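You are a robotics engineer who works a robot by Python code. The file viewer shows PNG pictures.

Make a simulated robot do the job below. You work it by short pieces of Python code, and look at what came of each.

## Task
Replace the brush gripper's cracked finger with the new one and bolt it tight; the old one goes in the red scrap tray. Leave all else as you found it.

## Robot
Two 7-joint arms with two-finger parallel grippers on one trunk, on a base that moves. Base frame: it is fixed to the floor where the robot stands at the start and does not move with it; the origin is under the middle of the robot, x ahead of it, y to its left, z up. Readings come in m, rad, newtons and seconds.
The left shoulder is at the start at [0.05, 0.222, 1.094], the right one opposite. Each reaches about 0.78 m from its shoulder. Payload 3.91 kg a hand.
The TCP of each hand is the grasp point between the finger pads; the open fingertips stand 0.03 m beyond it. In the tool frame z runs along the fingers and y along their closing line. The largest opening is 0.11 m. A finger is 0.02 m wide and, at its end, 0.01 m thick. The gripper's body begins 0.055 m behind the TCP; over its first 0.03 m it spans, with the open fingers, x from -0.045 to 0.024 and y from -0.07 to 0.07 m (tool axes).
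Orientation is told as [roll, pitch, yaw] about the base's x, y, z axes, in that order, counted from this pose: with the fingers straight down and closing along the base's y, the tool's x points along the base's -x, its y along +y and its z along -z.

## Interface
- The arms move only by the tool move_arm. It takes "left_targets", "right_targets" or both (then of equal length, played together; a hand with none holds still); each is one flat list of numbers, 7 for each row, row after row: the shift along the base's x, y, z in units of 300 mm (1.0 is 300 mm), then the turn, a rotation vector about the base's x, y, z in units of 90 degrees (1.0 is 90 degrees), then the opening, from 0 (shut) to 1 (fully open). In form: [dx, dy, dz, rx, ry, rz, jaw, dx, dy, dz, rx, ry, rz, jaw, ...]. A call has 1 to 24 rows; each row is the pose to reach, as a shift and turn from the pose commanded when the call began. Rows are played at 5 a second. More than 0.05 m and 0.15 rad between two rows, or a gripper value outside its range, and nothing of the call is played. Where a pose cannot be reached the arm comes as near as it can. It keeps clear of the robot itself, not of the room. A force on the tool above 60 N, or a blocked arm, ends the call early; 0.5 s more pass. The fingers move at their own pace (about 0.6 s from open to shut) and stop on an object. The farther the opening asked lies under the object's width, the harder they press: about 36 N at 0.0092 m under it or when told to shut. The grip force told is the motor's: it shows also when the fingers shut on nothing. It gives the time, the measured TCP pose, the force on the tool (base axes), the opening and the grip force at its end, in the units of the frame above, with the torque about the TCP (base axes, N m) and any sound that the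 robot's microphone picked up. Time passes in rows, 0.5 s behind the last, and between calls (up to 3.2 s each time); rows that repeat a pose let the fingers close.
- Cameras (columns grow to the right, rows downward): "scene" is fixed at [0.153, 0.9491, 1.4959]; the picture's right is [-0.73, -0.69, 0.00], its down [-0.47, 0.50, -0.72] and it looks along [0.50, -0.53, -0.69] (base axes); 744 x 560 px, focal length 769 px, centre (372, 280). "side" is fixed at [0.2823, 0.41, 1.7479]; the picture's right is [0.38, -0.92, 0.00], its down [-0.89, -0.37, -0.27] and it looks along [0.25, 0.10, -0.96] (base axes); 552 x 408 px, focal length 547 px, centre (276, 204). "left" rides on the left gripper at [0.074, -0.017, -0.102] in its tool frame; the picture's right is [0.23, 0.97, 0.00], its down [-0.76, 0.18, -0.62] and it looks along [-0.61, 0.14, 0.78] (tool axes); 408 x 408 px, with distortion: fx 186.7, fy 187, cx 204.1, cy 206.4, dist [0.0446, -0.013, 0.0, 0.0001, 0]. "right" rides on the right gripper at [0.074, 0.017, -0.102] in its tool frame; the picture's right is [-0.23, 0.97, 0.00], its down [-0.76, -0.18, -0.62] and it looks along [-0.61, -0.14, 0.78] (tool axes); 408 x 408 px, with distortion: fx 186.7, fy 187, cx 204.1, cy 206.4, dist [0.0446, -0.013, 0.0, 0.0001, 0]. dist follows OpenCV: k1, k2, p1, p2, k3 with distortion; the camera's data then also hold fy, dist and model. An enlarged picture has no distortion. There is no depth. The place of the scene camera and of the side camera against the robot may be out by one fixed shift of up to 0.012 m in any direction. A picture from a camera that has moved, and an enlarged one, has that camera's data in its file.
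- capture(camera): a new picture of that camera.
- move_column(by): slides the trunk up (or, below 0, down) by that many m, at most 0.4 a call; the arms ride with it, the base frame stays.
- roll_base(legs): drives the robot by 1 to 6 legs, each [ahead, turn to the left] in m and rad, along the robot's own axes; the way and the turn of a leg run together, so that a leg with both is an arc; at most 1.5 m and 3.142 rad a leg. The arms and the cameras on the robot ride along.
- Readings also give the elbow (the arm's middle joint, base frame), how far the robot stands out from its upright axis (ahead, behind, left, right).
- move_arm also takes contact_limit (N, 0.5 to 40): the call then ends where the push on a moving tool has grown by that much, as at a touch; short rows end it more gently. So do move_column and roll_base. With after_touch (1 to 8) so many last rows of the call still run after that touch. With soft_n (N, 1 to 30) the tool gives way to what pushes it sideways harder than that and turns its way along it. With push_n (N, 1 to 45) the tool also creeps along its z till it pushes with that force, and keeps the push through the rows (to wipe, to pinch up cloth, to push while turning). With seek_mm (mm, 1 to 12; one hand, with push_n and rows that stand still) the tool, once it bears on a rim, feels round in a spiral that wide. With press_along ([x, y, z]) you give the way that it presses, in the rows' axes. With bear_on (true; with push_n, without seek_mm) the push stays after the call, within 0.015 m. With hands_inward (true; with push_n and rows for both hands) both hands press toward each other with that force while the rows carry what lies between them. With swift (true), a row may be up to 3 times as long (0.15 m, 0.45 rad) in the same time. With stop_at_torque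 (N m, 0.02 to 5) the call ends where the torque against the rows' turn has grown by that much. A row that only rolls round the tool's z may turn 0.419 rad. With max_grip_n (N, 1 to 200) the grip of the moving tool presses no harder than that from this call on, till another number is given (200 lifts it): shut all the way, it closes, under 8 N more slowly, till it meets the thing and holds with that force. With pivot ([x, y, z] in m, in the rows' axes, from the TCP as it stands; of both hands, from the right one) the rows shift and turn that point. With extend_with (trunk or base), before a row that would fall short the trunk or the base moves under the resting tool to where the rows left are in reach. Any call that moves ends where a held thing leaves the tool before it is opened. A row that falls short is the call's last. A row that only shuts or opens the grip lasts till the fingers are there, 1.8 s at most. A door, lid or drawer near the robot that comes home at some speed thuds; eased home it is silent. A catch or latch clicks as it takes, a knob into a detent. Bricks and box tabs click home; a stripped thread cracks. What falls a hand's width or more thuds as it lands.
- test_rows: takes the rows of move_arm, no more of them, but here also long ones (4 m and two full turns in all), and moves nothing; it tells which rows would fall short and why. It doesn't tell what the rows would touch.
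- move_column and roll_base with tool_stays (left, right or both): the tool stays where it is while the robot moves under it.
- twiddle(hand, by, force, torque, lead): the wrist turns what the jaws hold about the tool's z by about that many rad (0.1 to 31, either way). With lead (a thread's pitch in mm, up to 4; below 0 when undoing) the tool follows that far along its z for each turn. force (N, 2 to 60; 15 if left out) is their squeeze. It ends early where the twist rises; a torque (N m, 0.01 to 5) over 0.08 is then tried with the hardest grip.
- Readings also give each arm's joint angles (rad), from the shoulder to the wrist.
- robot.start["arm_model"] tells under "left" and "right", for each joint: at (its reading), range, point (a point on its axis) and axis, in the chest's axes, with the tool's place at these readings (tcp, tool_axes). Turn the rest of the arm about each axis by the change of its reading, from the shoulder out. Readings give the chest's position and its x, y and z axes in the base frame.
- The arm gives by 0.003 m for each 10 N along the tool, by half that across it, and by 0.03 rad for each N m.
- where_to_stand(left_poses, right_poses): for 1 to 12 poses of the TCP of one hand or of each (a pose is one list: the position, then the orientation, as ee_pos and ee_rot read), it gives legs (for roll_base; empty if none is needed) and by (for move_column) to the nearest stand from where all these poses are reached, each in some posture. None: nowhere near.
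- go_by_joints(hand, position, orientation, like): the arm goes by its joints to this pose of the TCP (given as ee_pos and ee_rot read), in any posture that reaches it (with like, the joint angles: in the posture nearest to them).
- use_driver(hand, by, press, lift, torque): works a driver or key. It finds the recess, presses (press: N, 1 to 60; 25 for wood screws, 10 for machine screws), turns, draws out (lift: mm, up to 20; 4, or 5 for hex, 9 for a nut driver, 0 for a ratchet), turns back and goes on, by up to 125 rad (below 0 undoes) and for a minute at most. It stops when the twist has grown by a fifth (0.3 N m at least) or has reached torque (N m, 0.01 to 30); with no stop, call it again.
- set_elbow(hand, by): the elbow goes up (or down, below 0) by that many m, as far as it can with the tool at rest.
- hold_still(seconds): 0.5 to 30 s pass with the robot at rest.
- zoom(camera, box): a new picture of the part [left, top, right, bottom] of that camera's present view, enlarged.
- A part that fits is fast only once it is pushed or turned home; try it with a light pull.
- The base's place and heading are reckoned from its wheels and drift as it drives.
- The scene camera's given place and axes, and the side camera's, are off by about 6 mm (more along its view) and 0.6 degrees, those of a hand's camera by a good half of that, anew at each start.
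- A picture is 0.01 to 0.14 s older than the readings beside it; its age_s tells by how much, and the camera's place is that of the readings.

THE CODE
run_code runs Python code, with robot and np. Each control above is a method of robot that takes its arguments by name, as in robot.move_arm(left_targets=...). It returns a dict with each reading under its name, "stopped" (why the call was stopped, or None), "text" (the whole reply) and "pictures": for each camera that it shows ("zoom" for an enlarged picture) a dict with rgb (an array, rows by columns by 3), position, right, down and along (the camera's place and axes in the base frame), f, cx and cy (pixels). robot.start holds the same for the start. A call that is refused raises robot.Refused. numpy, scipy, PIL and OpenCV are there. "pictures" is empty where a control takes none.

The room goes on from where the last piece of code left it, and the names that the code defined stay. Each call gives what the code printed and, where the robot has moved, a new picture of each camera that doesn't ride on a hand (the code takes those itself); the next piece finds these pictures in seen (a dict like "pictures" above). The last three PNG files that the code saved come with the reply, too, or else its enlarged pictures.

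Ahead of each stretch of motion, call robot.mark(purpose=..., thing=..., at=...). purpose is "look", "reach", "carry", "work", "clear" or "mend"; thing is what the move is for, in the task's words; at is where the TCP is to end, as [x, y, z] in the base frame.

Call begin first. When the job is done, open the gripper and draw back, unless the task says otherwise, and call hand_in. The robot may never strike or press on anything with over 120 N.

Request:
begin()

```text
The code runs in /workdir/runs/start0.
time_s: 0.0
left_ee_pos: [0.2979, 0.4412, 1.0214]
left_ee_rot: [0.0, 0.001, 0.0]
left_wrist_force: [0.5, 0.2, 0.2]
left_ft_torque: [0.0, 0.0, -0.05]
left_grip_width: 0.1101
left_grip_force: 0.0
left_joint angles: [0.646, 1.845, -0.394, 2.002, 1.883, -1.717, 0.316]
left_elbow: [0.0217, 0.5109, 1.1624]
right_ee_pos: [0.3984, 0.0622, 0.966]
right_ee_rot: [0.001, 0.001, 0.001]
right_wrist_force: [0.0, -0.4, -0.6]
right_ft_torque: [0.02, 0.02, 0.0]
right_grip_width: 0.1101
right_grip_force: 0.0
right_joint angles: [1.389, -0.016, -1.154, 1.506, 1.344, -1.97, 1.438]
right_elbow: [0.3466, -0.2002, 1.0454]
trunk travel left (down, up): [-0.336, 0.146]
robot x, y, heading: [0.0023, 0.0004, -0.003]
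stands out: [0.444, 0.293, 0.575, 0.293]
chest position: [-0.0008, 0.0, 1.0941]
chest axes: [[1.0, 0.0, 0.0], [0.0, 1.0, 0.0], [0.0, 0.0, 1.0]]
at 0 s; pictures: scene, side
```

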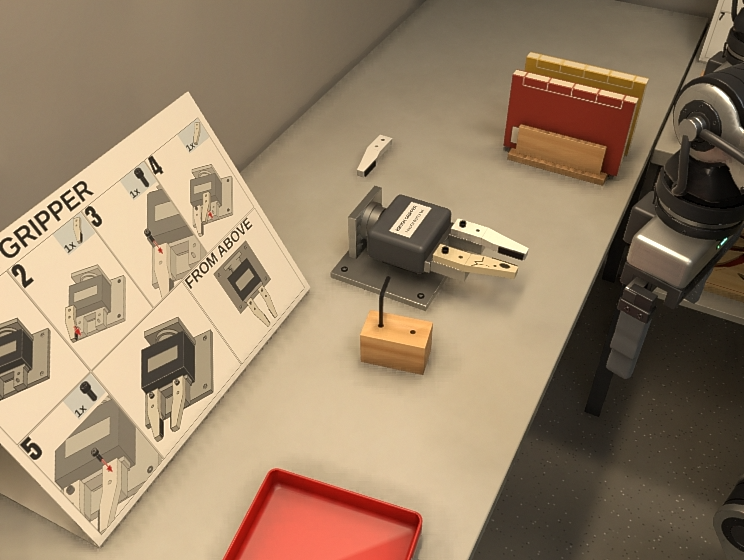

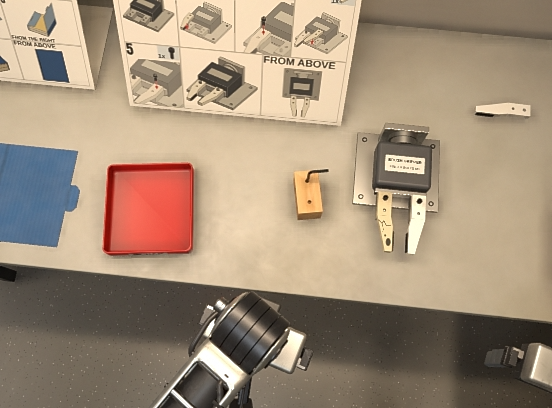

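```python
from PIL import Image
import json
print(robot.start.keys())
for k,v in robot.start['pictures'].items():
    print(k,{a:b for a,b in v.items() if a!='rgb'})
def Z(cam,box,name):
    r=robot.zoom(camera=cam,box=box); p=r['pictures']['zoom']
    Image.fromarray(p['rgb']).save(name); print(p['rgb'].shape,{a:b for a,b in p.items() if a!='rgb'})
    return p
a=Z('scene',[0,80,320,400],'a.png')
b=Z('scene',[0,300,260,560],'b.png')
c=Z('side',[110,0,370,135],'c.png')
```

```text
dict_keys(['stopped', 'text', 'time_s', 'left_ee_pos', 'left_ee_rot', 'left_wrist_force', 'left_ft_torque', 'left_grip_width', 'left_grip_force', 'left_joint angles', 'left_elbow', 'right_ee_pos', 'right_ee_rot', 'right_wrist_force', 'right_ft_torque', 'right_grip_width', 'right_grip_force', 'right_joint angles', 'right_elbow', 'trunk travel left (down, up)', 'robot x, y, heading', 'stands out', 'chest position', 'chest axes', 'pictures', 'arm_model'])
scene {'position': array([0.153 , 0.9491, 1.4959]), 'right': array([-0.7261, -0.6876,  0.    ]), 'down': array([-0.4744,  0.501 , -0.7238]), 'along': array([ 0.4977, -0.5255, -0.69  ]), 'f': 769.3, 'cx': 372.0, 'cy': 280.0, 'age_s': 0.022}
right {'position': array([0.3248, 0.0806, 1.0673]), 'right': array([ 2.275e-01,  9.738e-01, -4.000e-04]), 'down': array([ 0.7617, -0.1778,  0.6231]), 'along': array([ 0.6067, -0.1421, -0.7821]), 'f': 186.7, 'cx': 204.1, 'cy': 206.4, 'fy': 187.0, 'dist': array([ 0.0446, -0.013 ,  0.    ,  0.0001,  0.    ]), 'model': 'radial', 'age_s': 0.035}
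left {'position': array([0.2235, 0.4226, 1.1224]), 'right': array([-0.2286,  0.9736,  0.001 ]), 'down': array([0.761 , 0.178 , 0.6238]), 'along': array([ 0.6071,  0.1434, -0.7816]), 'f': 186.7, 'cx': 204.1, 'cy': 206.4, 'fy': 187.0, 'dist': array([ 0.0446, -0.013 ,  0.    ,  0.0001,  0.    ]), 'model': 'radial', 'age_s': 0.045}
side {'position': array([0.2823, 0.41  , 1.7479]), 'right': array([ 0.3821, -0.9241,  0.    ]), 'down': array([-0.889 , -0.3675, -0.2733]), 'along': array([ 0.2525,  0.1044, -0.9619]), 'f': 547.3, 'cx': 276.0, 'cy': 204.0, 'age_s': 0.015}
(560, 744, 3) {'position': array([0.153 , 0.9491, 1.4959]), 'right': array([-0.7261, -0.6876,  0.    ]), 'down': array([-0.4744,  0.501 , -0.7238]), 'along': array([ 0.4977, -0.5255, -0.69  ]), 'f': 1346.3, 'cx': 651.0, 'cy': 350.0, 'age_s': 0.022}
(560, 744, 3) {'position': array([0.153 , 0.9491, 1.4959]), 'right': array([-0.7261, -0.6876,  0.    ]), 'down': array([-0.4744,  0.501 , -0.7238]), 'along': array([ 0.4977, -0.5255, -0.69  ]), 'f': 1656.9, 'cx': 801.2, 'cy': -43.1, 'age_s': 0.022}
(408, 552, 3) {'position': array([0.2823, 0.41  , 1.7479]), 'right': array([ 0.3821, -0.9241,  0.    ]), 'down': array([-0.889 , -0.3675, -0.2733]), 'along': array([ 0.2525,  0.1044, -0.9619]), 'f': 1162.0, 'cx': 352.4, 'cy': 433.1, 'age_s': 0.015}
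at 0 s; pictures: a.png, b.png, c.png
```

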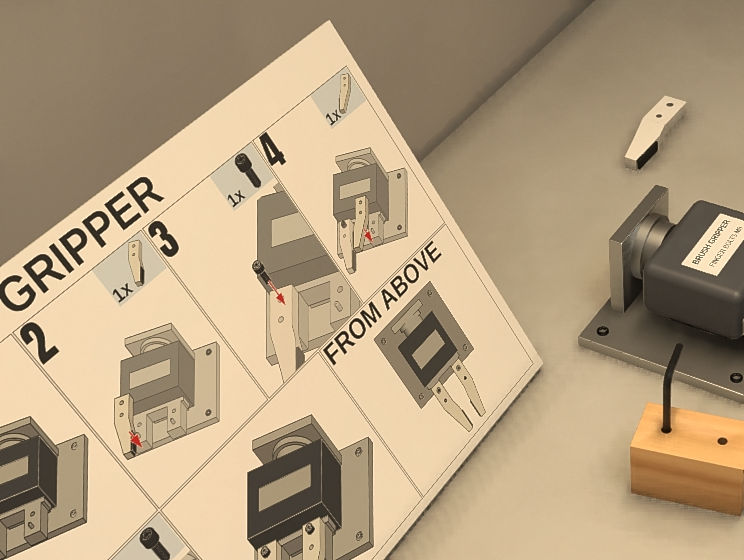

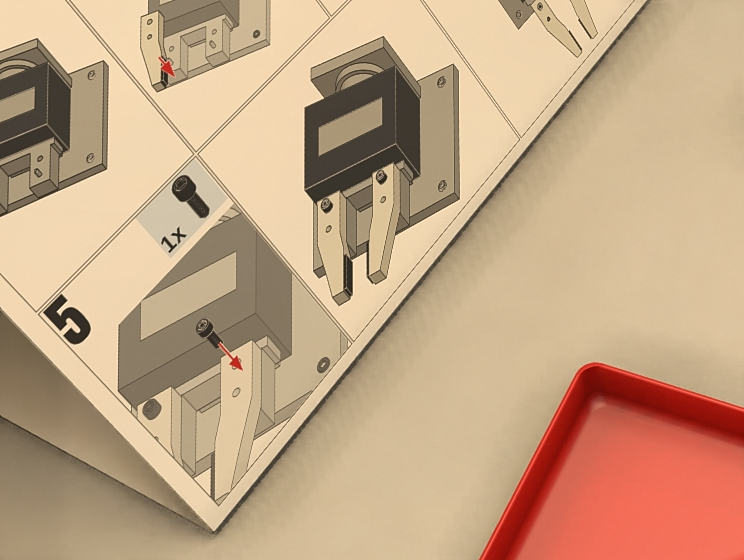

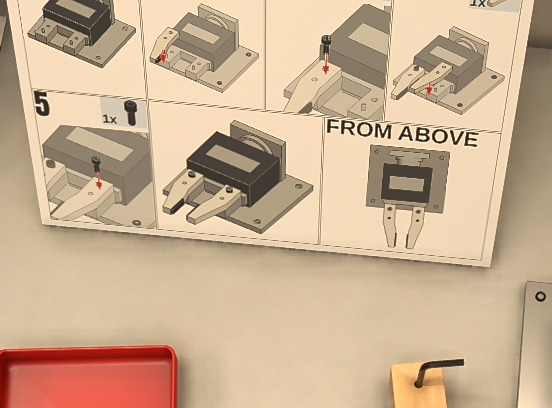

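```python
a=Z('scene',[410,195,540,295],'a.png')
b=Z('side',[355,180,455,260],'b.png')
c=Z('scene',[335,265,475,380],'c.png')
```

```text
(560, 744, 3) {'position': array([0.153 , 0.9491, 1.4959]), 'right': array([-0.7261, -0.6876,  0.    ]), 'down': array([-0.4744,  0.501 , -0.7238]), 'along': array([ 0.4977, -0.5255, -0.69  ]), 'f': 4308.0, 'cx': -204.8, 'cy': 476.0, 'age_s': 0.022}
(408, 552, 3) {'position': array([0.2823, 0.41  , 1.7479]), 'right': array([ 0.3821, -0.9241,  0.    ]), 'down': array([-0.889 , -0.3675, -0.2733]), 'along': array([ 0.2525,  0.1044, -0.9619]), 'f': 2791.3, 'cx': -381.9, 'cy': 122.4, 'age_s': 0.015}
(560, 744, 3) {'position': array([0.153 , 0.9491, 1.4959]), 'right': array([-0.7261, -0.6876,  0.    ]), 'down': array([-0.4744,  0.501 , -0.7238]), 'along': array([ 0.4977, -0.5255, -0.69  ]), 'f': 3746.1, 'cx': 211.3, 'cy': 73.0, 'age_s': 0.022}
at 0 s; pictures: a.png, b.png, c.png
```

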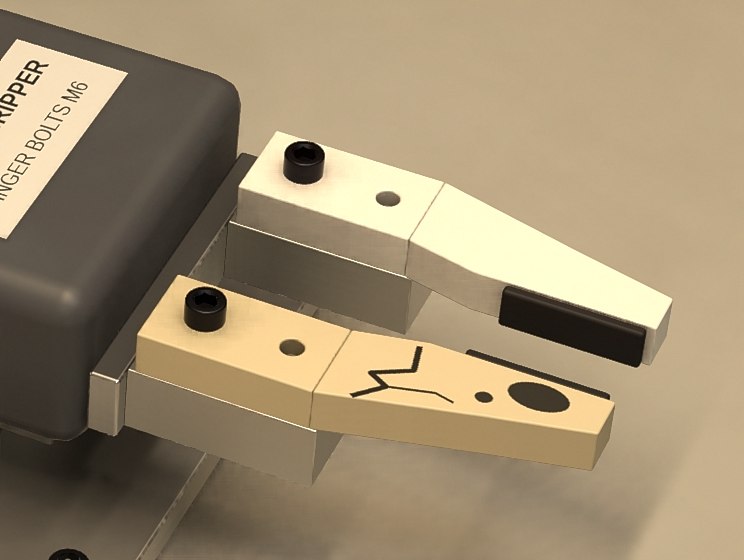

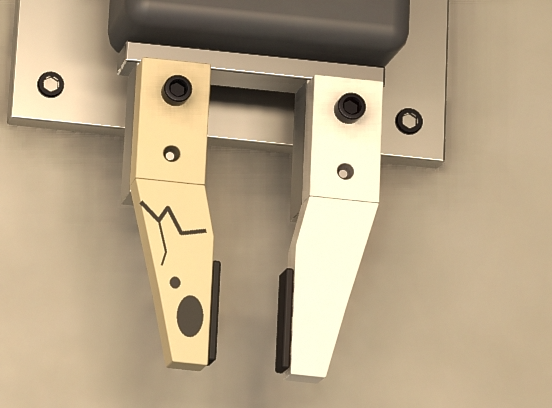

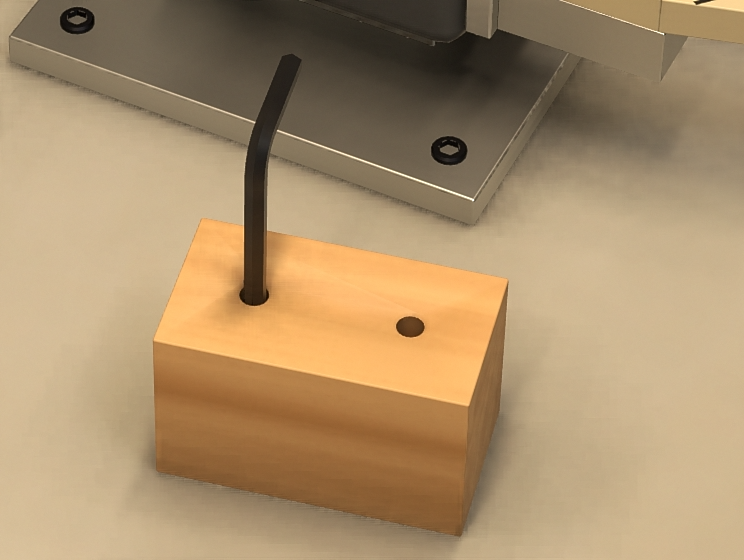

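```python
d=Z('scene',[320,115,440,205],'a.png')
e=Z('side',[457,76,549,144],'b.png')
f_=Z('side',[265,158,357,226],'c.png')
```

```text
(560, 744, 3) {'position': array([0.153 , 0.9491, 1.4959]), 'right': array([-0.7261, -0.6876,  0.    ]), 'down': array([-0.4744,  0.501 , -0.7238]), 'along': array([ 0.4977, -0.5255, -0.69  ]), 'f': 4769.6, 'cx': 322.4, 'cy': 1024.0, 'age_s': 0.022}
(408, 552, 3) {'position': array([0.2823, 0.41  , 1.7479]), 'right': array([ 0.3821, -0.9241,  0.    ]), 'down': array([-0.889 , -0.3675, -0.2733]), 'along': array([ 0.2525,  0.1044, -0.9619]), 'f': 3283.9, 'cx': -1086.0, 'cy': 768.0, 'age_s': 0.015}
(408, 552, 3) {'position': array([0.2823, 0.41  , 1.7479]), 'right': array([ 0.3821, -0.9241,  0.    ]), 'down': array([-0.889 , -0.3675, -0.2733]), 'along': array([ 0.2525,  0.1044, -0.9619]), 'f': 3283.9, 'cx': 66.0, 'cy': 276.0, 'age_s': 0.015}
at 0 s; pictures: a.png, b.png, c.png
```

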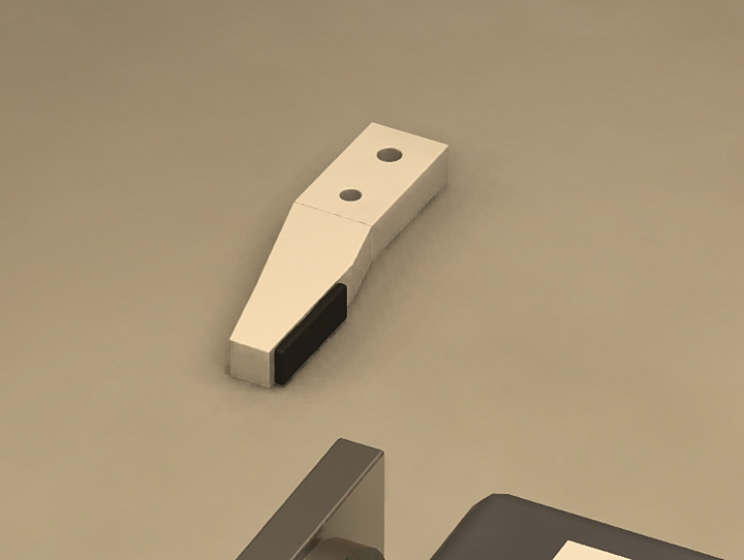

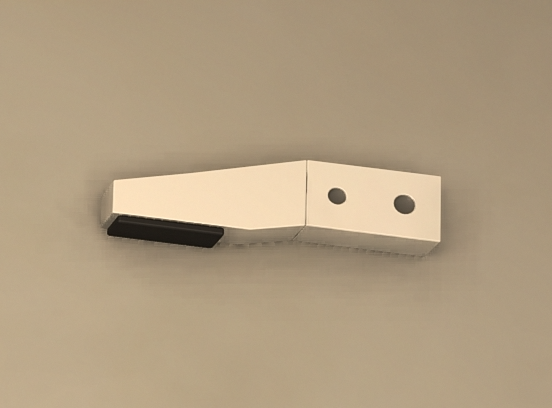

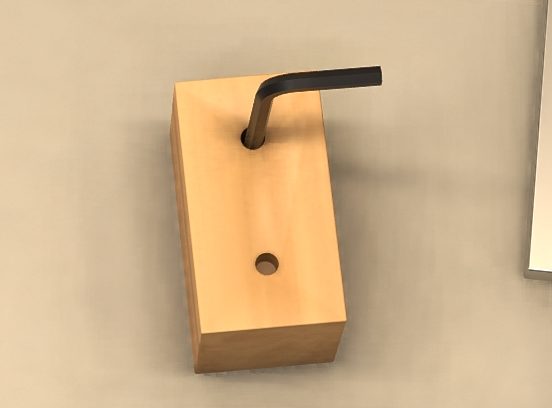

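```python
Image.fromarray(robot.start['pictures']['left']['rgb']).resize((816,816)).save('a.png')
Image.fromarray(robot.start['pictures']['right']['rgb']).resize((816,816)).save('b.png')
g=Z('side',[350,115,450,205],'c.png')
print(robot.start['arm_model'])
```

```text
(408, 552, 3) {'position': array([0.2823, 0.41  , 1.7479]), 'right': array([ 0.3821, -0.9241,  0.    ]), 'down': array([-0.889 , -0.3675, -0.2733]), 'along': array([ 0.2525,  0.1044, -0.9619]), 'f': 2481.1, 'cx': -286.1, 'cy': 403.5, 'age_s': 0.015}
{'left': {'at': [0.64612, 1.84464, -0.39514, 2.00154, 1.88321, -1.71688, 0.31608], 'range': [[-1.15192, 2.96706], [-0.40143, 2.56563], [-2.56563, 2.56563], [0.03491, 2.51327], [-2.86234, 2.86234], [-2.00713, 2.00713], [-3.00197, 3.00197]], 'point': [[0.05, 0.1578, 0.0], [0.05, 0.2222, 0.0], [0.0355, 0.3082, 0.0193], [0.0207, 0.5108, 0.0695], [0.1125, 0.5009, 0.089], [0.2966, 0.4407, 0.1176], [0.2966, 0.4407, 0.0626]], 'axis': [[0.0, -1.0, 0.0], [0.7985, 0.0, 0.6021], [0.1629, -0.9627, -0.216], [0.2275, 0.2497, -0.9412], [-0.9404, 0.3073, -0.1458], [-0.3106, -0.9505, -0.0006], [-0.0005, -0.0004, 1.0]], 'slides': [False, False, False, False, False, False, False], 'tcp': [0.2967, 0.4408, -0.0724], 'tool_axes': [[-1.0, -0.0004, -0.0005], [-0.0004, 1.0, 0.0004], [0.0005, 0.0004, -1.0]]}, 'right': {'at': [1.38876, -0.01623, -1.15314, 1.50622, 1.34443, -1.9703, 1.43763], 'range': [[-1.15192, 2.96706], [-0.40143, 2.56563], [-2.56563, 2.56563], [0.03491, 2.51327], [-2.86234, 2.86234], [-2.00713, 2.00713], [-3.00197, 3.00197]], 'point': [[0.05, -0.1578, 0.0], [0.05, -0.2222, 0.0], [0.1378, -0.2208, -0.0162], [0.3438, -0.1991, -0.0459], [0.3746, -0.1158, -0.0141], [0.3985, 0.063, 0.0621], [0.3985, 0.063, 0.0071]], 'axis': [[0.0, -1.0, 0.0], [-0.1811, 0.0, -0.9835], [0.9833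, 0.0162, -0.1811], [0.172, -0.4056, 0.8977], [0.1221, 0.9131, 0.3891], [0.9912, -0.1326, 0.0001], [0.0001, 0.0001, -1.0]], 'slides': [False, False, False, False, False, False, False], 'tcp': [0.3986, 0.063, -0.1279], 'tool_axes': [[-1.0, -0.0001, -0.0001], [-0.0001, 1.0, 0.0001], [0.0001, 0.0001, -1.0]]}}
at 0 s; pictures: a.png, b.png, c.png
```

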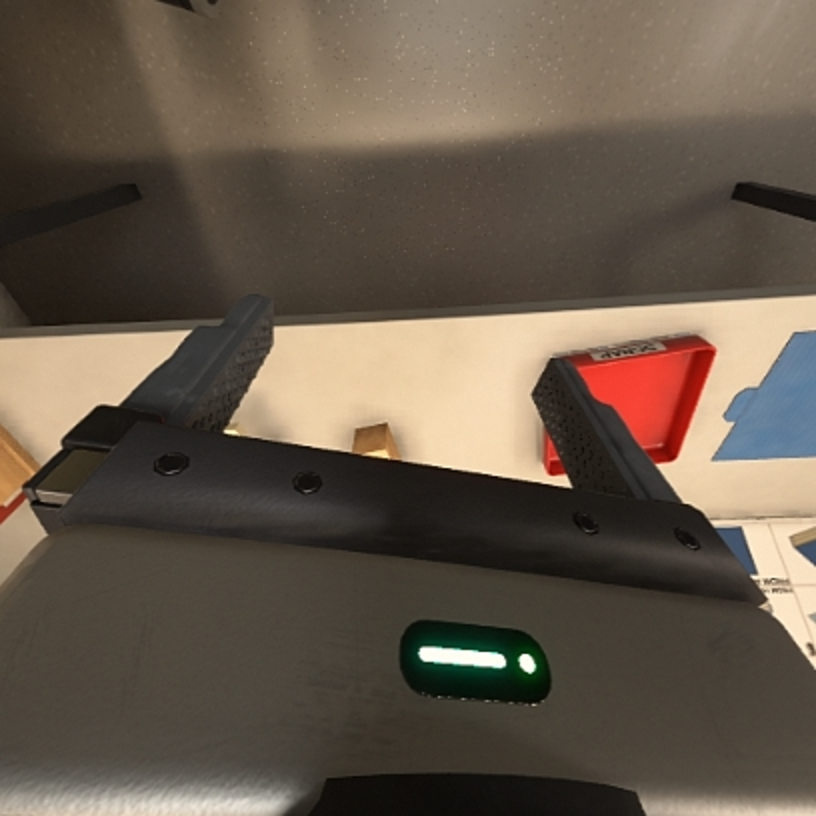

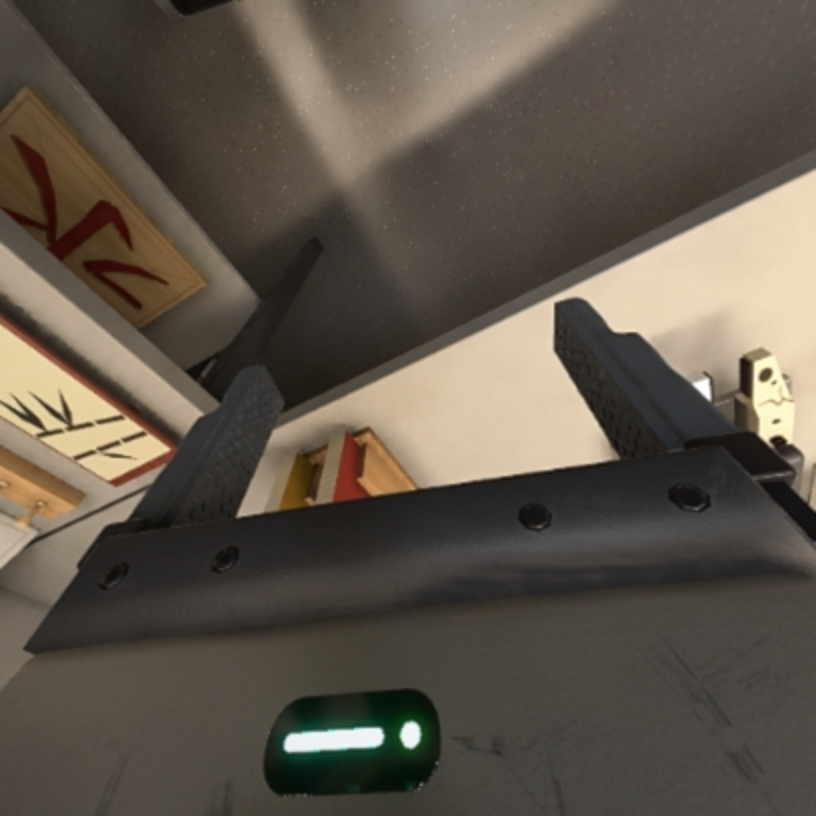

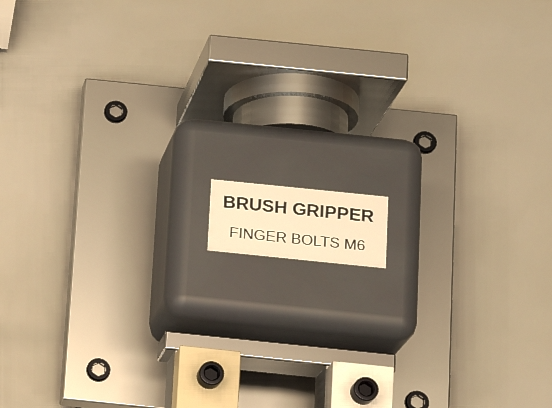

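```python
import cv2
from scipy.spatial.transform import Rotation as Rot
np.set_printoptions(precision=4,suppress=True,linewidth=150)
def ray(p,uv):
    u,v=uv
    if 'dist' in p and p.get('dist') is not None:
        K=np.array([[p['f'],0,p['cx']],[0,p.get('fy',p['f']),p['cy']],[0,0,1]])
        x,y=cv2.undistortPoints(np.array([[[u,v]]],float),K,np.array(p['dist'],float))[0,0]
    else:
        x=(u-p['cx'])/p['f']; y=(v-p['cy'])/p.get('fy',p['f'])
    d=np.array(p['along'])+x*np.array(p['right'])+y*np.array(p['down'])
    return np.array(p['position']),d/np.linalg.norm(d)
def tri(*obs):
    A=np.zeros((3,3));B=np.zeros(3);R=[]
    for p,uv in obs:
        o,d=ray(p,uv);M=np.eye(3)-np.outer(d,d);A+=M;B+=M@o;R.append((o,M))
    X=np.linalg.solve(A,B)
    return X,[round(float(np.linalg.norm(M@(X-o))*1000),2) for o,M in R]
def onz(p,uv,z):
    o,d=ray(p,uv);return o+d*(z-o[2])/d[2]
def proj(p,X):
    v=np.array(X)-p['position'];z=v@p['along'];x=v@p['right']/z;y=v@p['down']/z
    if p.get('dist') is not None:
        k=p['dist'];r2=x*x+y*y;s=1+k[0]*r2+k[1]*r2*r2;x,y=x*s,y*s
    return np.array([p['cx']+p['f']*x,p['cy']+p.get('fy',p['f'])*y])
P={}
for n,o in dict(
 bolt_old=((a,(205,298)),(b,(178,89))),
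 bolt_good=((a,(304,152)),(b,(351,105))),
 pin_old=((a,(292,347)),(b,(172,153.5))),
 pin_good=((a,(388,198.5)),(b,(345,171))),
 old_backL=((a,(137,334)),(b,(142,58))),
 old_backR=((a,(178,275)),(b,(211,64))),
 old_midL=((a,(312,392)),(b,(136,178))),
 old_midR=((a,(352,331)),(b,(205,184))),
 old_tipL=((a,(598,434)),(b,(171,361))),
 old_tipR=((a,(614,401)),(b,(207,364))),
 good_backR=((a,(276,131)),(b,(383,81))),
 good_tipR=((a,(672,299)),(b,(326,377))),
 hole_key=((c,(254,295)),(f_,(253,139))),
 hole_free=((c,(410,326)),(f_,(266.5,264))),
 blk1=((c,(153,341)),(f_,(175,83))),
 blk2=((c,(202,219)),(f_,(318,71))),
 blk3=((c,(508,281)),(f_,(346,320))),
 blk4=((c,(469,406)),(f_,(201,333))),
 blk4b=((c,(461,535)),(f_,(195,373))),
 key_end=((c,(291,60)),(f_,(381,75))),
 new_bolt=((d,(389.5,155)),(e,(404,204))),
 new_pin=((d,(350.5,195)),(e,(337,195.5))),
 new_b1=((d,(373,123)),(e,(441,176))),
 new_b2=((d,(448,146)),(e,(440,241))),
 new_m1=((d,(296,202)),(e,(307,160))),
 new_m2=((d,(372,226)),(e,(306,225))),
 new_t1=((d,(230,340)),(e,(113,180))),
 new_t2=((d,(270,351)),(e,(112,213))),
 new_t1b=((d,(231,375)),(e,(101,195))),
).items():
    X,r=tri(*o);P[n]=X;print(n,X,r)
```

```text
bolt_old [0.6042 0.3364 0.8345] [1.89, 1.89]
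bolt_good [0.6203 0.2802 0.836 ] [2.33, 2.33]
pin_old [0.5834 0.3301 0.8282] [2.42, 2.42]
pin_good [0.5994 0.2737 0.8297] [2.61, 2.61]
old_backL [0.6122 0.351  0.8279] [2.0, 2.0]
old_backR [0.619  0.3283 0.8278] [2.25, 2.25]
old_midL [0.5707 0.3385 0.8276] [2.42, 2.42]
old_midR [0.5772 0.316  0.8281] [2.79, 2.79]
old_tipL [0.5145 0.3065 0.8291] [3.04, 3.04]
old_tipR [0.5182 0.2951 0.8293] [2.96, 2.96]
good_backR [0.6351 0.2718 0.8294] [2.38, 2.38]
good_tipR [0.529  0.257  0.8295] [3.05, 3.05]
hole_key [0.5888 0.4758 0.8067] [1.84, 1.84]
hole_free [0.5532 0.4575 0.8077] [2.21, 2.21]
blk1 [0.5965 0.5042 0.8064] [1.79, 1.79]
blk2 [0.6165 0.4655 0.8068] [1.81, 1.81]
blk3 [0.5457 0.4293 0.808 ] [2.61, 2.61]
blk4 [0.5257 0.4675 0.8077] [2.54, 2.54]
blk4b [0.5256 0.4674 0.7586] [2.79, 2.79]
key_end [0.6047 0.4455 0.8567] [1.6, 1.6]
new_bolt [0.8941 0.1425 0.7774] [1.77, 1.77]
new_pin [0.8891 0.1631 0.7769] [1.73, 1.73]
new_b1 [0.9082 0.134  0.7773] [1.88, 1.88]
new_b2 [0.8858 0.1282 0.7772] [1.88, 1.88]
new_m1 [0.8975 0.1755 0.7769] [1.81, 1.81]
new_m2 [0.8754 0.1694 0.7765] [1.76, 1.76]
new_t1 [0.8675 0.2314 0.7756] [1.68, 1.68]
new_t2 [0.8559 0.2285 0.7763] [1.56, 1.56]
new_t1b [0.8674 0.2315 0.7647] [1.73, 1.73]
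at 0 s; pictures: none, as the robot has not moved
```

```python
S0=robot.start['pictures']['side'];C0=robot.start['pictures']['scene']
e1=onz(S0,(20,266),0.76);e2=onz(S0,(540,321),0.76);print(e1,e2,np.degrees(np.arctan2(*(e1-e2)[[1,0]]))-90)
print(onz(C0,(470,558),0.76),onz(C0,(700,40),0.76))
th=np.radians(16.0);U=np.array([np.cos(th),np.sin(th),0]);V=np.array([-np.sin(th),np.cos(th),0])
def uv(X): return np.round([X@U,X@V,X[2]],4)
print('edge',uv(e1),uv(e2))
for px in [(108,164),(193,163),(192,252),(103,254)]: X=onz(S0,px,0.785);print('tray',X,uv(X))
print(tri((S0,(192,164)),(C0,(274,468))),tri((S0,(191,251)),(C0,(422,513))))
for n in ['bolt_old','hole_key','hole_free','new_pin']: print(n,uv(P[n]))
# label corners
print('label',tri((g,(207.5,251)),(C0,(405,238.5))),tri((g,(386,268)),(a,(127,73))))
L0=robot.start['pictures']['left']
print('legs',uv(onz(L0,(68,96),0)),uv(onz(L0,(368,95),0)),uv(onz(C0,(592,413),0)))
yaw=np.radians(16)
res=robot.where_to_stand(left_poses=[[0.589,0.476,0.857,0,0,-1.08],[0.604,0.336,0.92,0,0,0]],right_poses=[[0.604,0.336,0.86,0,0,yaw],[0.888,0.16,0.795,0,0,yaw+1.57],[0.45,0.70,0.81,0,0,1.2],[0.553,0.457,0.84,0,0,yaw]])
print(res['text'])
Z('scene',[560,0,744,300],'a.png');Z('scene',[560,260,744,560],'b.png');Z('side',[100,270,552,408],'c.png')
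```

```text
[0.2555 0.9025 0.76  ] [0.5212 0.0034 0.76  ] 16.464507138777904
[0.3338 0.615  0.76  ] [ 0.6859 -0.5965  0.76  ]
edge [0.4944 0.7972 0.76  ] [ 0.502  -0.1404  0.76  ]
tray [0.4869 0.8342 0.785 ] [0.698  0.6676 0.785 ]
tray [0.5494 0.6883 0.785 ] [0.7178 0.5102 0.785 ]
tray [0.3955 0.619  0.785 ] [0.5508 0.486  0.785 ]
tray [0.3316 0.7641 0.785 ] [0.5294 0.6431 0.785 ]
(array([0.5461, 0.6894, 0.7811]), [1.93, 1.93]) (array([0.3952, 0.6213, 0.783 ]), [1.59, 1.59])
bolt_old [0.6735 0.1569 0.8345]
hole_key [0.6971 0.295  0.8067]
hole_free [0.6579 0.2873 0.8077]
new_pin [ 0.8996 -0.0882  0.7769]
label (array([0.6545, 0.3551, 0.8316]), [0.68, 0.68]) (array([0.6688, 0.2885, 0.8385]), [1.96, 1.96])
legs [ 0.4694 -0.3597  0.    ] [0.5421 1.173  0.    ] [ 0.4542 -0.3562  0.    ]
legs: None
by: None
(560, 744, 3) {'position': array([0.153 , 0.9491, 1.4959]), 'right': array([-0.7261, -0.6876,  0.    ]), 'down': array([-0.4744,  0.501 , -0.7238]), 'along': array([ 0.4977, -0.5255, -0.69  ]), 'f': 1436.0, 'cx': 49.6, 'cy': 522.7, 'age_s': 0.022}
(560, 744, 3) {'position': array([0.153 , 0.9491, 1.4959]), 'right': array([-0.7261, -0.6876,  0.    ]), 'down': array([-0.4744,  0.501 , -0.7238]), 'along': array([ 0.4977, -0.5255, -0.69  ]), 'f': 1436.0, 'cx': 49.6, 'cy': 37.3, 'age_s': 0.022}
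(408, 552, 3) {'position': array([0.2823, 0.41  , 1.7479]), 'right': array([ 0.3821, -0.9241,  0.    ]), 'down': array([-0.889 , -0.3675, -0.2733]), 'along': array([ 0.2525,  0.1044, -0.9619]), 'f': 668.4, 'cx': 214.9, 'cy': 158.9, 'age_s': 0.015}
at 0 s; pictures: scene, side, a.png, b.png, c.png
```

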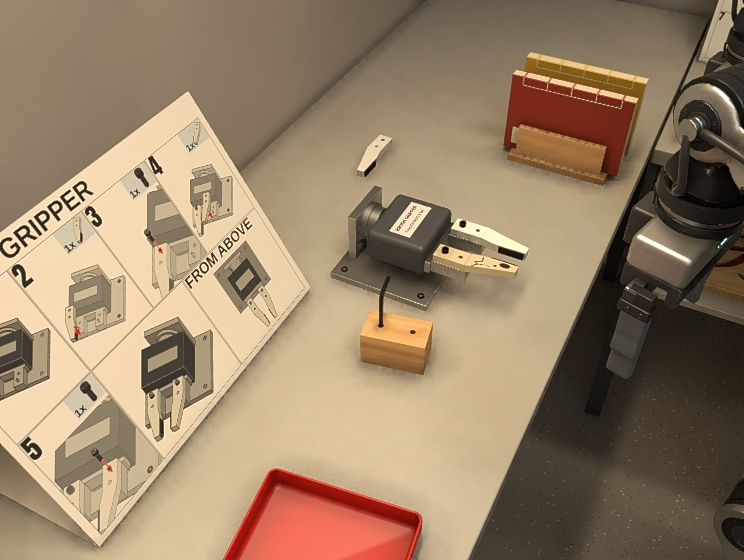

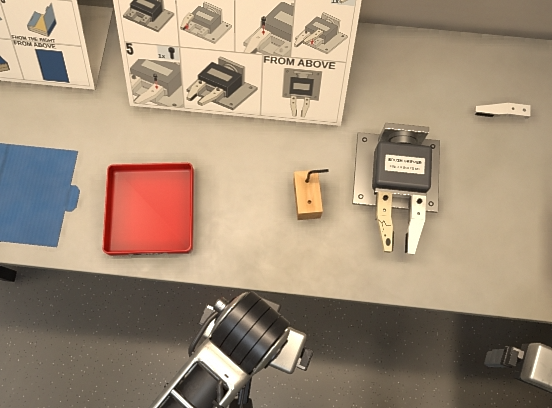

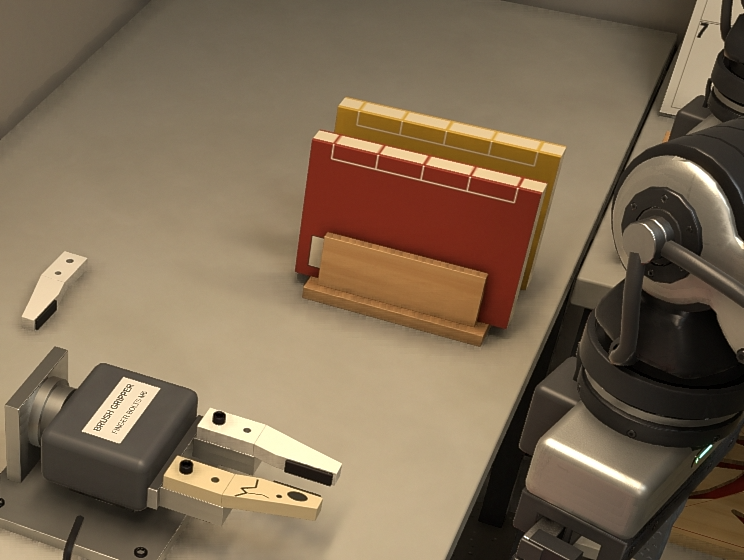

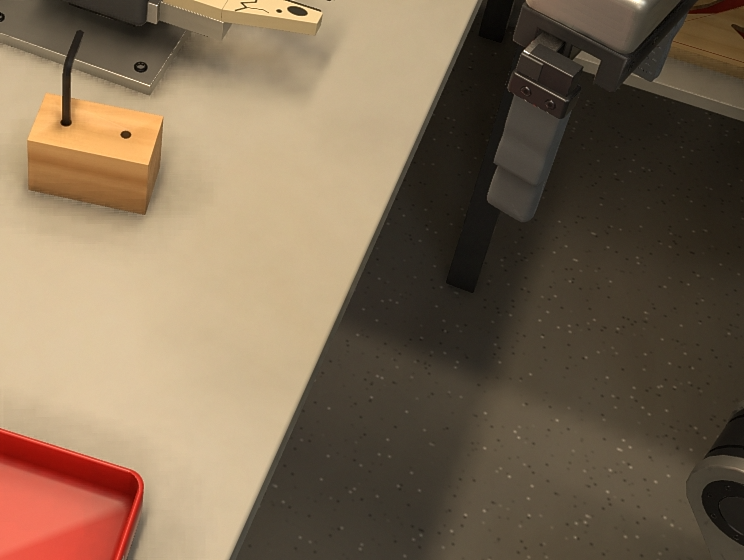

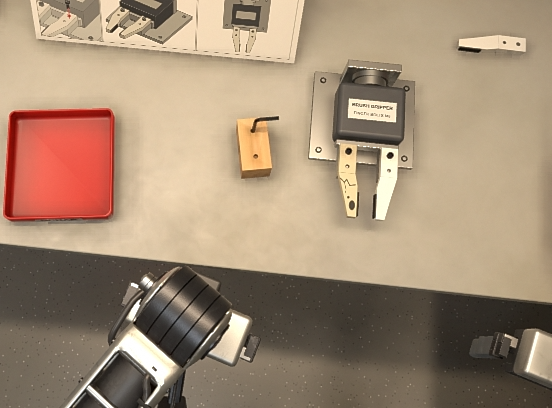

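```python
def endpose(legs,s=(0.0023,0.0004,-0.003)):
    x,y,h=s
    for d_,t in legs:
        if abs(t)<1e-6: x+=d_*np.cos(h);y+=d_*np.sin(h)
        else:
            x+=d_/t*(np.sin(h+t)-np.sin(h));y+=-d_/t*(np.cos(h+t)-np.cos(h));h+=t
    return x,y,h
def W(name,**k):
    try:
        r=robot.where_to_stand(**k)
    except robot.Refused as ex: print(name,'refused',ex);return
    if r['legs'] is None: print(name,r['text']);return
    x,y,h=endpose(r['legs']);print(name,np.array(r['legs']).tolist(),r['by'],uv(np.array([x,y,0])),round(np.degrees(h),1))
KEY=[0.589,0.476,0.857,0,0,-1.08];KB=[0.604,0.336,0.92,0,0,0];BO=[0.604,0.336,0.86,0,0,yaw];NEW=[0.888,0.16,0.795,0,0,yaw-1.57];NEW2=[0.888,0.16,0.795,0,0,yaw+1.57];TR=[0.45,0.70,0.81,0,0,0.8];PK=[0.553,0.457,0.84,0,0,yaw];OLD=[0.585,0.33,0.85,0,0,yaw]
W('Rnew',right_poses=[NEW]);W('Rnew2',right_poses=[NEW2]);W('Lnew',left_poses=[NEW]);W('Lnew2',left_poses=[NEW2])
W('F',left_poses=[KEY,KB,OLD,TR],right_poses=[NEW,OLD,BO])
W('A-tray',left_poses=[KEY,KB],right_poses=[NEW,OLD,BO,PK])
W('A-new',left_poses=[KEY,KB],right_poses=[TR,OLD,BO,PK])
W('Lall',left_poses=[KEY,KB,NEW,OLD,BO,PK,TR])
W('D',right_poses=[KEY,KB],left_poses=[NEW,OLD,BO,PK,TR])
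W('far',right_poses=[[1.0,0.25,0.85,0,0,yaw]],left_poses=[[0.93,0.5,0.85,0,0,yaw]])
W('far2',right_poses=[[1.3,0.25,0.85,0,0,yaw]])
```

```text
Rnew [[0.0, 0.464], [0.3354, 0.0], [0.0, 0.059]] -0.1 [0.3322 0.0604 0.    ] 29.8
Rnew2 [[0.0, 0.464], [0.3354, 0.0], [0.0, 0.059]] -0.1 [0.3322 0.0604 0.    ] 29.8
Lnew [[0.225, 0.0], [0.0, -1.047]] 0.0 [ 0.2184 -0.0629  0.    ] -60.2
Lnew2 [[0.225, 0.0], [0.0, -1.047]] 0.0 [ 0.2184 -0.0629  0.    ] -60.2
F [[0.0, 0.197], [0.3824, 0.0], [0.0, 0.065]] -0.1 [ 0.3833 -0.0328  0.    ] 14.8
A-tray [[0.0, 0.644], [0.375, 0.0], [0.0, -0.382]] -0.2 [0.3531 0.1325 0.    ] 14.8
A-new legs: None
by: None
Lall [[0.0, 0.244], [0.3092, 0.0], [0.0, -0.506]] -0.2 [ 0.3113 -0.0121  0.    ] -15.2
D legs: None
by: None
far legs: None
by: None
far2 legs: None
by: None
at 0 s; pictures: scene, side
```

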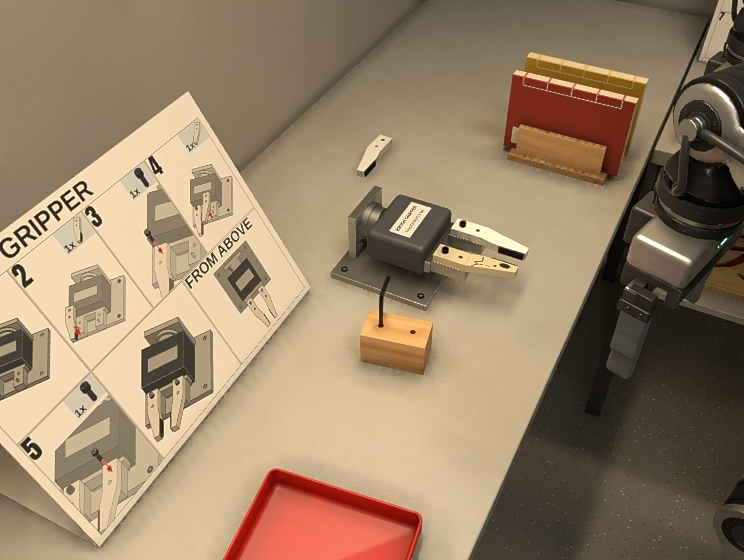

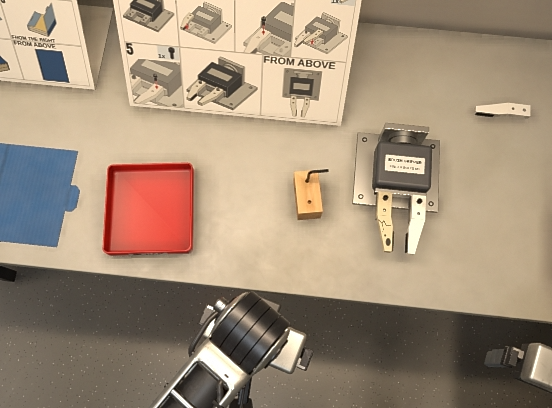

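```python
from scipy.optimize import least_squares, minimize
AM=robot.start['arm_model']
R0=np.diag([-1.,1,-1])
def Rt(rpy): return Rot.from_euler('xyz',rpy).as_matrix()@R0
def rod(a,t):
    K=np.array([[0,-a[2],a[1]],[a[2],0,-a[0]],[-a[1],a[0],0]]);return np.eye(3)+np.sin(t)*K+(1-np.cos(t))*K@K
AMn={h:{k:np.array(v,float) for k,v in AM[h].items()} for h in AM}
for h in AMn: AMn[h]['axis']/=np.linalg.norm(AMn[h]['axis'],axis=1)[:,None]
def fk(h,q):
    m=AMn[h];R=np.eye(3);t=np.zeros(3);pts=[]
    for i in range(7):
        p=m['point'][i];pts.append(R@p+t)
        Ri=rod(m['axis'][i],q[i]-m['at'][i]);t=t+R@(p-Ri@p);R=R@Ri
    return R@m['tcp']+t,R@m['tool_axes'].T,np.array(pts)
def ik(h,pose,stand,q0=None):
    u0,v0,hd,zc=stand;c=u0*U+v0*V+[0,0,zc];Rb=rod([0,0,1],hd)
    p=Rb.T@(np.array(pose[:3])-c);R=Rb.T@Rt(pose[3:]);m=AMn[h];lo,hi=m['range'].T
    def res(q):
        x,Rr,_=fk(h,q);mg=np.minimum(q-lo,hi-q)
        return np.r_[(x-p)*100,Rot.from_matrix(Rr@R.T).as_rotvec()*30,0.1*np.maximum(0,0.5-mg)**2*4]
    s=least_squares(res,m['at'] if q0 is None else q0,bounds=(lo,hi),max_nfev=60)
    q=s.x;return q,np.linalg.norm(s.fun[:6])*10,np.minimum(q-lo,hi-q).min(),uv(Rb@fk(h,q)[2][3]+c)
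TR=list(0.62*U+0.57*V+[0,0,0.80])+[0,0,yaw]
import time;t0=time.time()
for u0 in [0.30,0.33]:
  for v0 in [-0.04,0.0,0.04,0.08]:
    for hd in [16,6,-4]:
      for zc in [1.05]:
        st=(u0,v0,np.radians(hd),zc)
        o=[ik('left',NEW,st),ik('left',KB,st),ik('right',BO,st),ik('right',BO[:2]+[0.91]+BO[3:],st)]
        print(u0,v0,hd,zc,[(round(x[1],1),round(x[2],2)) for x in o])
print(time.time()-t0)
```

```text
0.3 -0.04 16 1.05 [(np.float64(224.5), np.float64(0.0)), (np.float64(0.0), np.float64(0.25)), (np.float64(0.8), np.float64(0.0)), (np.float64(1.5), np.float64(0.0))]
0.3 -0.04 6 1.05 [(np.float64(0.0), np.float64(0.35)), (np.float64(0.0), np.float64(0.28)), (np.float64(48.7), np.float64(0.0)), (np.float64(48.9), np.float64(0.0))]
0.3 -0.04 -4 1.05 [(np.float64(0.0), np.float64(0.44)), (np.float64(0.0), np.float64(0.14)), (np.float64(95.1), np.float64(0.0)), (np.float64(94.8), np.float64(0.0))]
0.3 0.0 16 1.05 [(np.float64(252.3), np.float64(0.0)), (np.float64(0.0), np.float64(0.14)), (np.float64(0.0), np.float64(0.15)), (np.float64(0.0), np.float64(0.15))]
0.3 0.0 6 1.05 [(np.float64(7.3), np.float64(0.1)), (np.float64(0.0), np.float64(0.29)), (np.float64(15.8), np.float64(0.0)), (np.float64(16.1), np.float64(0.0))]
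0.3 0.0 -4 1.05 [(np.float64(0.0), np.float64(0.46)), (np.float64(0.0), np.float64(0.15)), (np.float64(62.6), np.float64(0.0)), (np.float64(62.4), np.float64(0.0))]
0.3 0.04 16 1.05 [(np.float64(281.0), np.float64(0.0)), (np.float64(0.0), np.float64(0.03)), (np.float64(0.0), np.float64(0.29)), (np.float64(0.0), np.float64(0.29))]
0.3 0.04 6 1.05 [(np.float64(214.3), np.float64(0.0)), (np.float64(0.0), np.float64(0.24)), (np.float64(0.0), np.float64(0.08)), (np.float64(0.0), np.float64(0.08))]
0.3 0.04 -4 1.05 [(np.float64(0.0), np.float64(0.39)), (np.float64(0.0), np.float64(0.18)), (np.float64(30.4), np.float64(0.0)), (np.float64(30.4), np.float64(0.0))]
0.3 0.08 16 1.05 [(np.float64(81.7), np.float64(0.0)), (np.float64(14.8), np.float64(0.0)), (np.float64(0.0), np.float64(0.43)), (np.float64(0.0), np.float64(0.43))]
0.3 0.08 6 1.05 [(np.float64(244.1), np.float64(0.0)), (np.float64(0.0), np.float64(0.12)), (np.float64(0.0), np.float64(0.22)), (np.float64(0.0), np.float64(0.22))]
0.3 0.08 -4 1.05 [(np.float64(11.8), np.float64(0.1)), (np.float64(0.0), np.float64(0.24)), (np.float64(0.0), np.float64(0.01)), (np.float64(0.0), np.float64(0.01))]
0.33 -0.04 16 1.05 [(np.float64(210.2), np.float64(0.0)), (np.float64(0.0), np.float64(0.3)), (np.float64(0.0), np.float64(0.01)), (np.float64(0.0), np.float64(0.01))]
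0.33 -0.04 6 1.05 [(np.float64(144.4), np.float64(0.0)), (np.float64(0.0), np.float64(0.16)), (np.float64(44.1), np.float64(0.0)), (np.float64(44.0), np.float64(0.0))]
0.33 -0.04 -4 1.05 [(np.float64(0.0), np.float64(0.44)), (np.float64(0.0), np.float64(0.03)), (np.float64(89.3), np.float64(0.0)), (np.float64(88.6), np.float64(0.0))]
0.33 0.0 16 1.05 [(np.float64(238.7), np.float64(0.0)), (np.float64(0.0), np.float64(0.18)), (np.float64(0.0), np.float64(0.16)), (np.float64(0.0), np.float64(0.16))]
0.33 0.0 6 1.05 [(np.float64(173.1), np.float64(0.0)), (np.float64(0.0), np.float64(0.18)), (np.float64(10.6), np.float64(0.0)), (np.float64(10.6), np.float64(0.0))]
0.33 0.0 -4 1.05 [(np.float64(0.0), np.float64(0.42)), (np.float64(0.0), np.float64(0.04)), (np.float64(56.1), np.float64(0.0)), (np.float64(55.6), np.float64(0.0))]
0.33 0.04 16 1.05 [(np.float64(268.1), np.float64(0.0)), (np.float64(0.0), np.float64(0.06)), (np.float64(0.0), np.float64(0.3)), (np.float64(0.0), np.float64(0.3))]
0.33 0.04 6 1.05 [(np.float64(202.7), np.float64(0.0)), (np.float64(0.0), np.float64(0.22)), (np.float64(0.0), np.float64(0.1)), (np.float64(0.0), np.float64(0.1))]
0.33 0.04 -4 1.05 [(np.float64(0.0), np.float64(0.42)), (np.float64(0.0), np.float64(0.08)), (np.float64(23.2), np.float64(0.0)), (np.float64(22.8), np.float64(0.0))]
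0.33 0.08 16 1.05 [(np.float64(63.4), np.float64(0.0)), (np.float64(9.0), np.float64(0.0)), (np.float64(0.0), np.float64(0.43)), (np.float64(0.0), np.float64(0.43))]
0.33 0.08 6 1.05 [(np.float64(233.2), np.float64(0.0)), (np.float64(0.0), np.float64(0.13)), (np.float64(0.0), np.float64(0.24)), (np.float64(0.0), np.float64(0.24))]
0.33 0.08 -4 1.05 [(np.float64(166.6), np.float64(0.0)), (np.float64(0.0), np.float64(0.14)), (np.float64(0.0), np.float64(0.04)), (np.float64(0.0), np.float64(0.04))]
3.6043739318847656
at 0 s; pictures: none, as the robot has not moved
```

```python
REF=dict(a=a,b=b,c=c,d=d,e=e,f=f_,g=g)
rng=np.random.default_rng(0)
def ikm(h,pose,st):
    best=None
    for q0 in [None,np.array([1.4,0.3,-1.2,1.2,1.3,-1.7,0.5]),np.array([1.4,0.3,-1.2,1.2,1.3,-1.7,-0.5])]:
        o=ik(h,pose,st,q0)
        if best is None or o[1]-o[2]<best[1]-best[2]: best=o
    return best
def pose_from(p,R): return list(p)+list(Rot.from_matrix(R@R0.T).as_euler('xyz'))
Rtray=rod(U,np.radians(35))@Rt([0,0,yaw])
TRt=pose_from(0.61*U+0.535*V+[0,0,0.805],Rtray)
KEYR=[0.589,0.476,0.857,0,0,np.radians(118)];KBR=[0.604,0.336,0.92,0,0,np.radians(118)]
for st in [(0.28,0.21,np.radians(26),1.094),(0.28,0.23,np.radians(26),1.094),(0.28,0.24,np.radians(26),1.094)]:
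    print(st)
    for n,h,ps in [('key','right',KEYR),('kb','right',KBR),('old','right',OLD),('new','right',NEW),('tray','right',TRt),('bolt','left',BO)]:
        o=ikm(h,ps,st);print(' ',n,o[0].round(2),round(o[1],1),round(o[2],2),o[3])
tgt=0.28*U+0.225*V
s=least_squares(lambda x:np.array(endpose([[0.04,x[0]],[x[1],0],[0.04,x[2]]]))-[tgt[0],tgt[1],np.radians(26)],[1,0.3,-0.5]);print(s.x,tgt)
legs=[[0.04,float(s.x[0])],[float(s.x[1]),0.0],[0.04,float(s.x[2])]]
print('books',[uv(onz(C0,px,0.76)) for px in [(507,158),(603,185)]])
```

```text
(0.28, 0.21, np.float64(0.4537856055185257), 1.094)
  key [ 1.47  0.21 -1.6   1.56  1.47 -1.52 -0.26] 0.0 0.49 [0.6644 0.0088 1.0641]
  kb [ 1.7   0.69 -1.67  2.03  1.66 -1.51 -0.27] 0.0 0.49 [ 0.6349 -0.1294  1.1243]
  old [ 1.42  0.7  -1.59  2.09  1.41 -1.52  1.57] 0.0 0.43 [ 0.633  -0.1315  1.0568]
  new [ 1.12  0.71 -1.    0.86  1.15 -1.54  1.81] 0.0 0.46 [ 0.6138 -0.1408  1.001 ]
  tray [ 1.17 -0.26 -1.57  1.19  1.13 -0.91  1.64] 0.0 0.15 [0.6076 0.1382 0.9829]
  bolt [ 1.45 -0.13 -1.58  1.38  1.45 -1.55  1.33] 0.0 0.28 [0.5866 0.4318 1.0574]
(0.28, 0.23, np.float64(0.4537856055185257), 1.094)
  key [ 1.47  0.28 -1.6   1.62  1.47 -1.52 -0.26] 0.0 0.49 [0.6644 0.0088 1.0646]
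  kb [ 1.7   0.76 -1.66  2.06  1.65 -1.52 -0.31] 0.0 0.45 [ 0.6253 -0.128   1.1219]
  old [ 1.41  0.77 -1.59  2.12  1.41 -1.52  1.53] 0.0 0.39 [ 0.6229 -0.1306  1.0581]
  new [ 1.12  0.73 -0.97  0.83  1.14 -1.54  1.75] 0.0 0.46 [ 0.6115 -0.1251  1.0014]
  tray [ 1.16 -0.18 -1.57  1.29  1.1  -0.92  1.68] 0.0 0.22 [0.6165 0.138  0.9794]
  bolt [ 1.44 -0.19 -1.58  1.31  1.44 -1.56  1.33] 0.0 0.21 [0.5854 0.4314 1.0565]
(0.28, 0.24, np.float64(0.4537856055185257), 1.094)
  key [ 1.47  0.31 -1.6   1.66  1.47 -1.52 -0.26] 0.0 0.49 [0.6639 0.0089 1.0649]
  kb [ 1.72  0.79 -1.68  2.08  1.66 -1.52 -0.33] 0.0 0.43 [ 0.6198 -0.1269  1.1241]
  old [ 1.41  0.8  -1.58  2.14  1.4  -1.52  1.51] 0.0 0.37 [ 0.617  -0.1299  1.0573]
  new [ 1.12  0.73 -0.97  0.81  1.13 -1.54  1.72] 0.0 0.47 [ 0.6107 -0.1169  1.0023]
  tray [ 1.16 -0.14 -1.57  1.34  1.09 -0.93  1.7 ] 0.0 0.26 [0.6204 0.138  0.9779]
  bolt [ 1.44 -0.23 -1.57  1.27  1.44 -1.56  1.33] 0.0 0.17 [0.5843 0.431  1.0564]
[ 1.0496  0.2855 -0.5928] [0.2071 0.2935 0.    ]
books [array([ 0.7007, -0.1793,  0.76  ]), array([ 0.539, -0.179,  0.76 ])]
at 0 s; pictures: none, as the robot has not moved
```

```python
robot.mark(purpose="reach",thing="hex key",at=[0.538,0.524,0.966])
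r=robot.roll_base(legs=legs)
print(r['text'])
```

```text
time_s: 6.6
left_ee_pos: [0.2931, 0.8201, 1.0211]
left_ee_rot: [0.0, 0.0, 0.429]
left_wrist_force: [0.2, -0.2, -0.1]
left_ft_torque: [-0.01, -0.02, 0.01]
left_grip_width: 0.1101
left_grip_force: 0.0
left_joint angles: [0.646, 1.845, -0.394, 2.004, 1.883, -1.716, 0.318]
left_elbow: [0.0132, 0.77, 1.1632]
right_ee_pos: [0.544, 0.5176, 0.9656]
right_ee_rot: [0.0, -0.001, 0.428]
right_wrist_force: [0.2, -0.3, -0.1]
right_ft_torque: [-0.03, 0.01, 0.0]
right_grip_width: 0.1101
right_grip_force: 0.1
right_joint angles: [1.388, -0.016, -1.154, 1.506, 1.344, -1.97, 1.438]
right_elbow: [0.6016, 0.2573, 1.0482]
trunk travel left (down, up): [-0.336, 0.146]
robot x, y, heading: [0.2056, 0.2977, 0.432]
stands out: [0.444, 0.293, 0.575, 0.293]
chest position: [0.2059, 0.2956, 1.094]
chest axes: [[0.9098, 0.415, -0.0001], [-0.415, 0.9098, 0.0], [0.0001, 0.0, 1.0]]
at 7 s; pictures: scene, side
```

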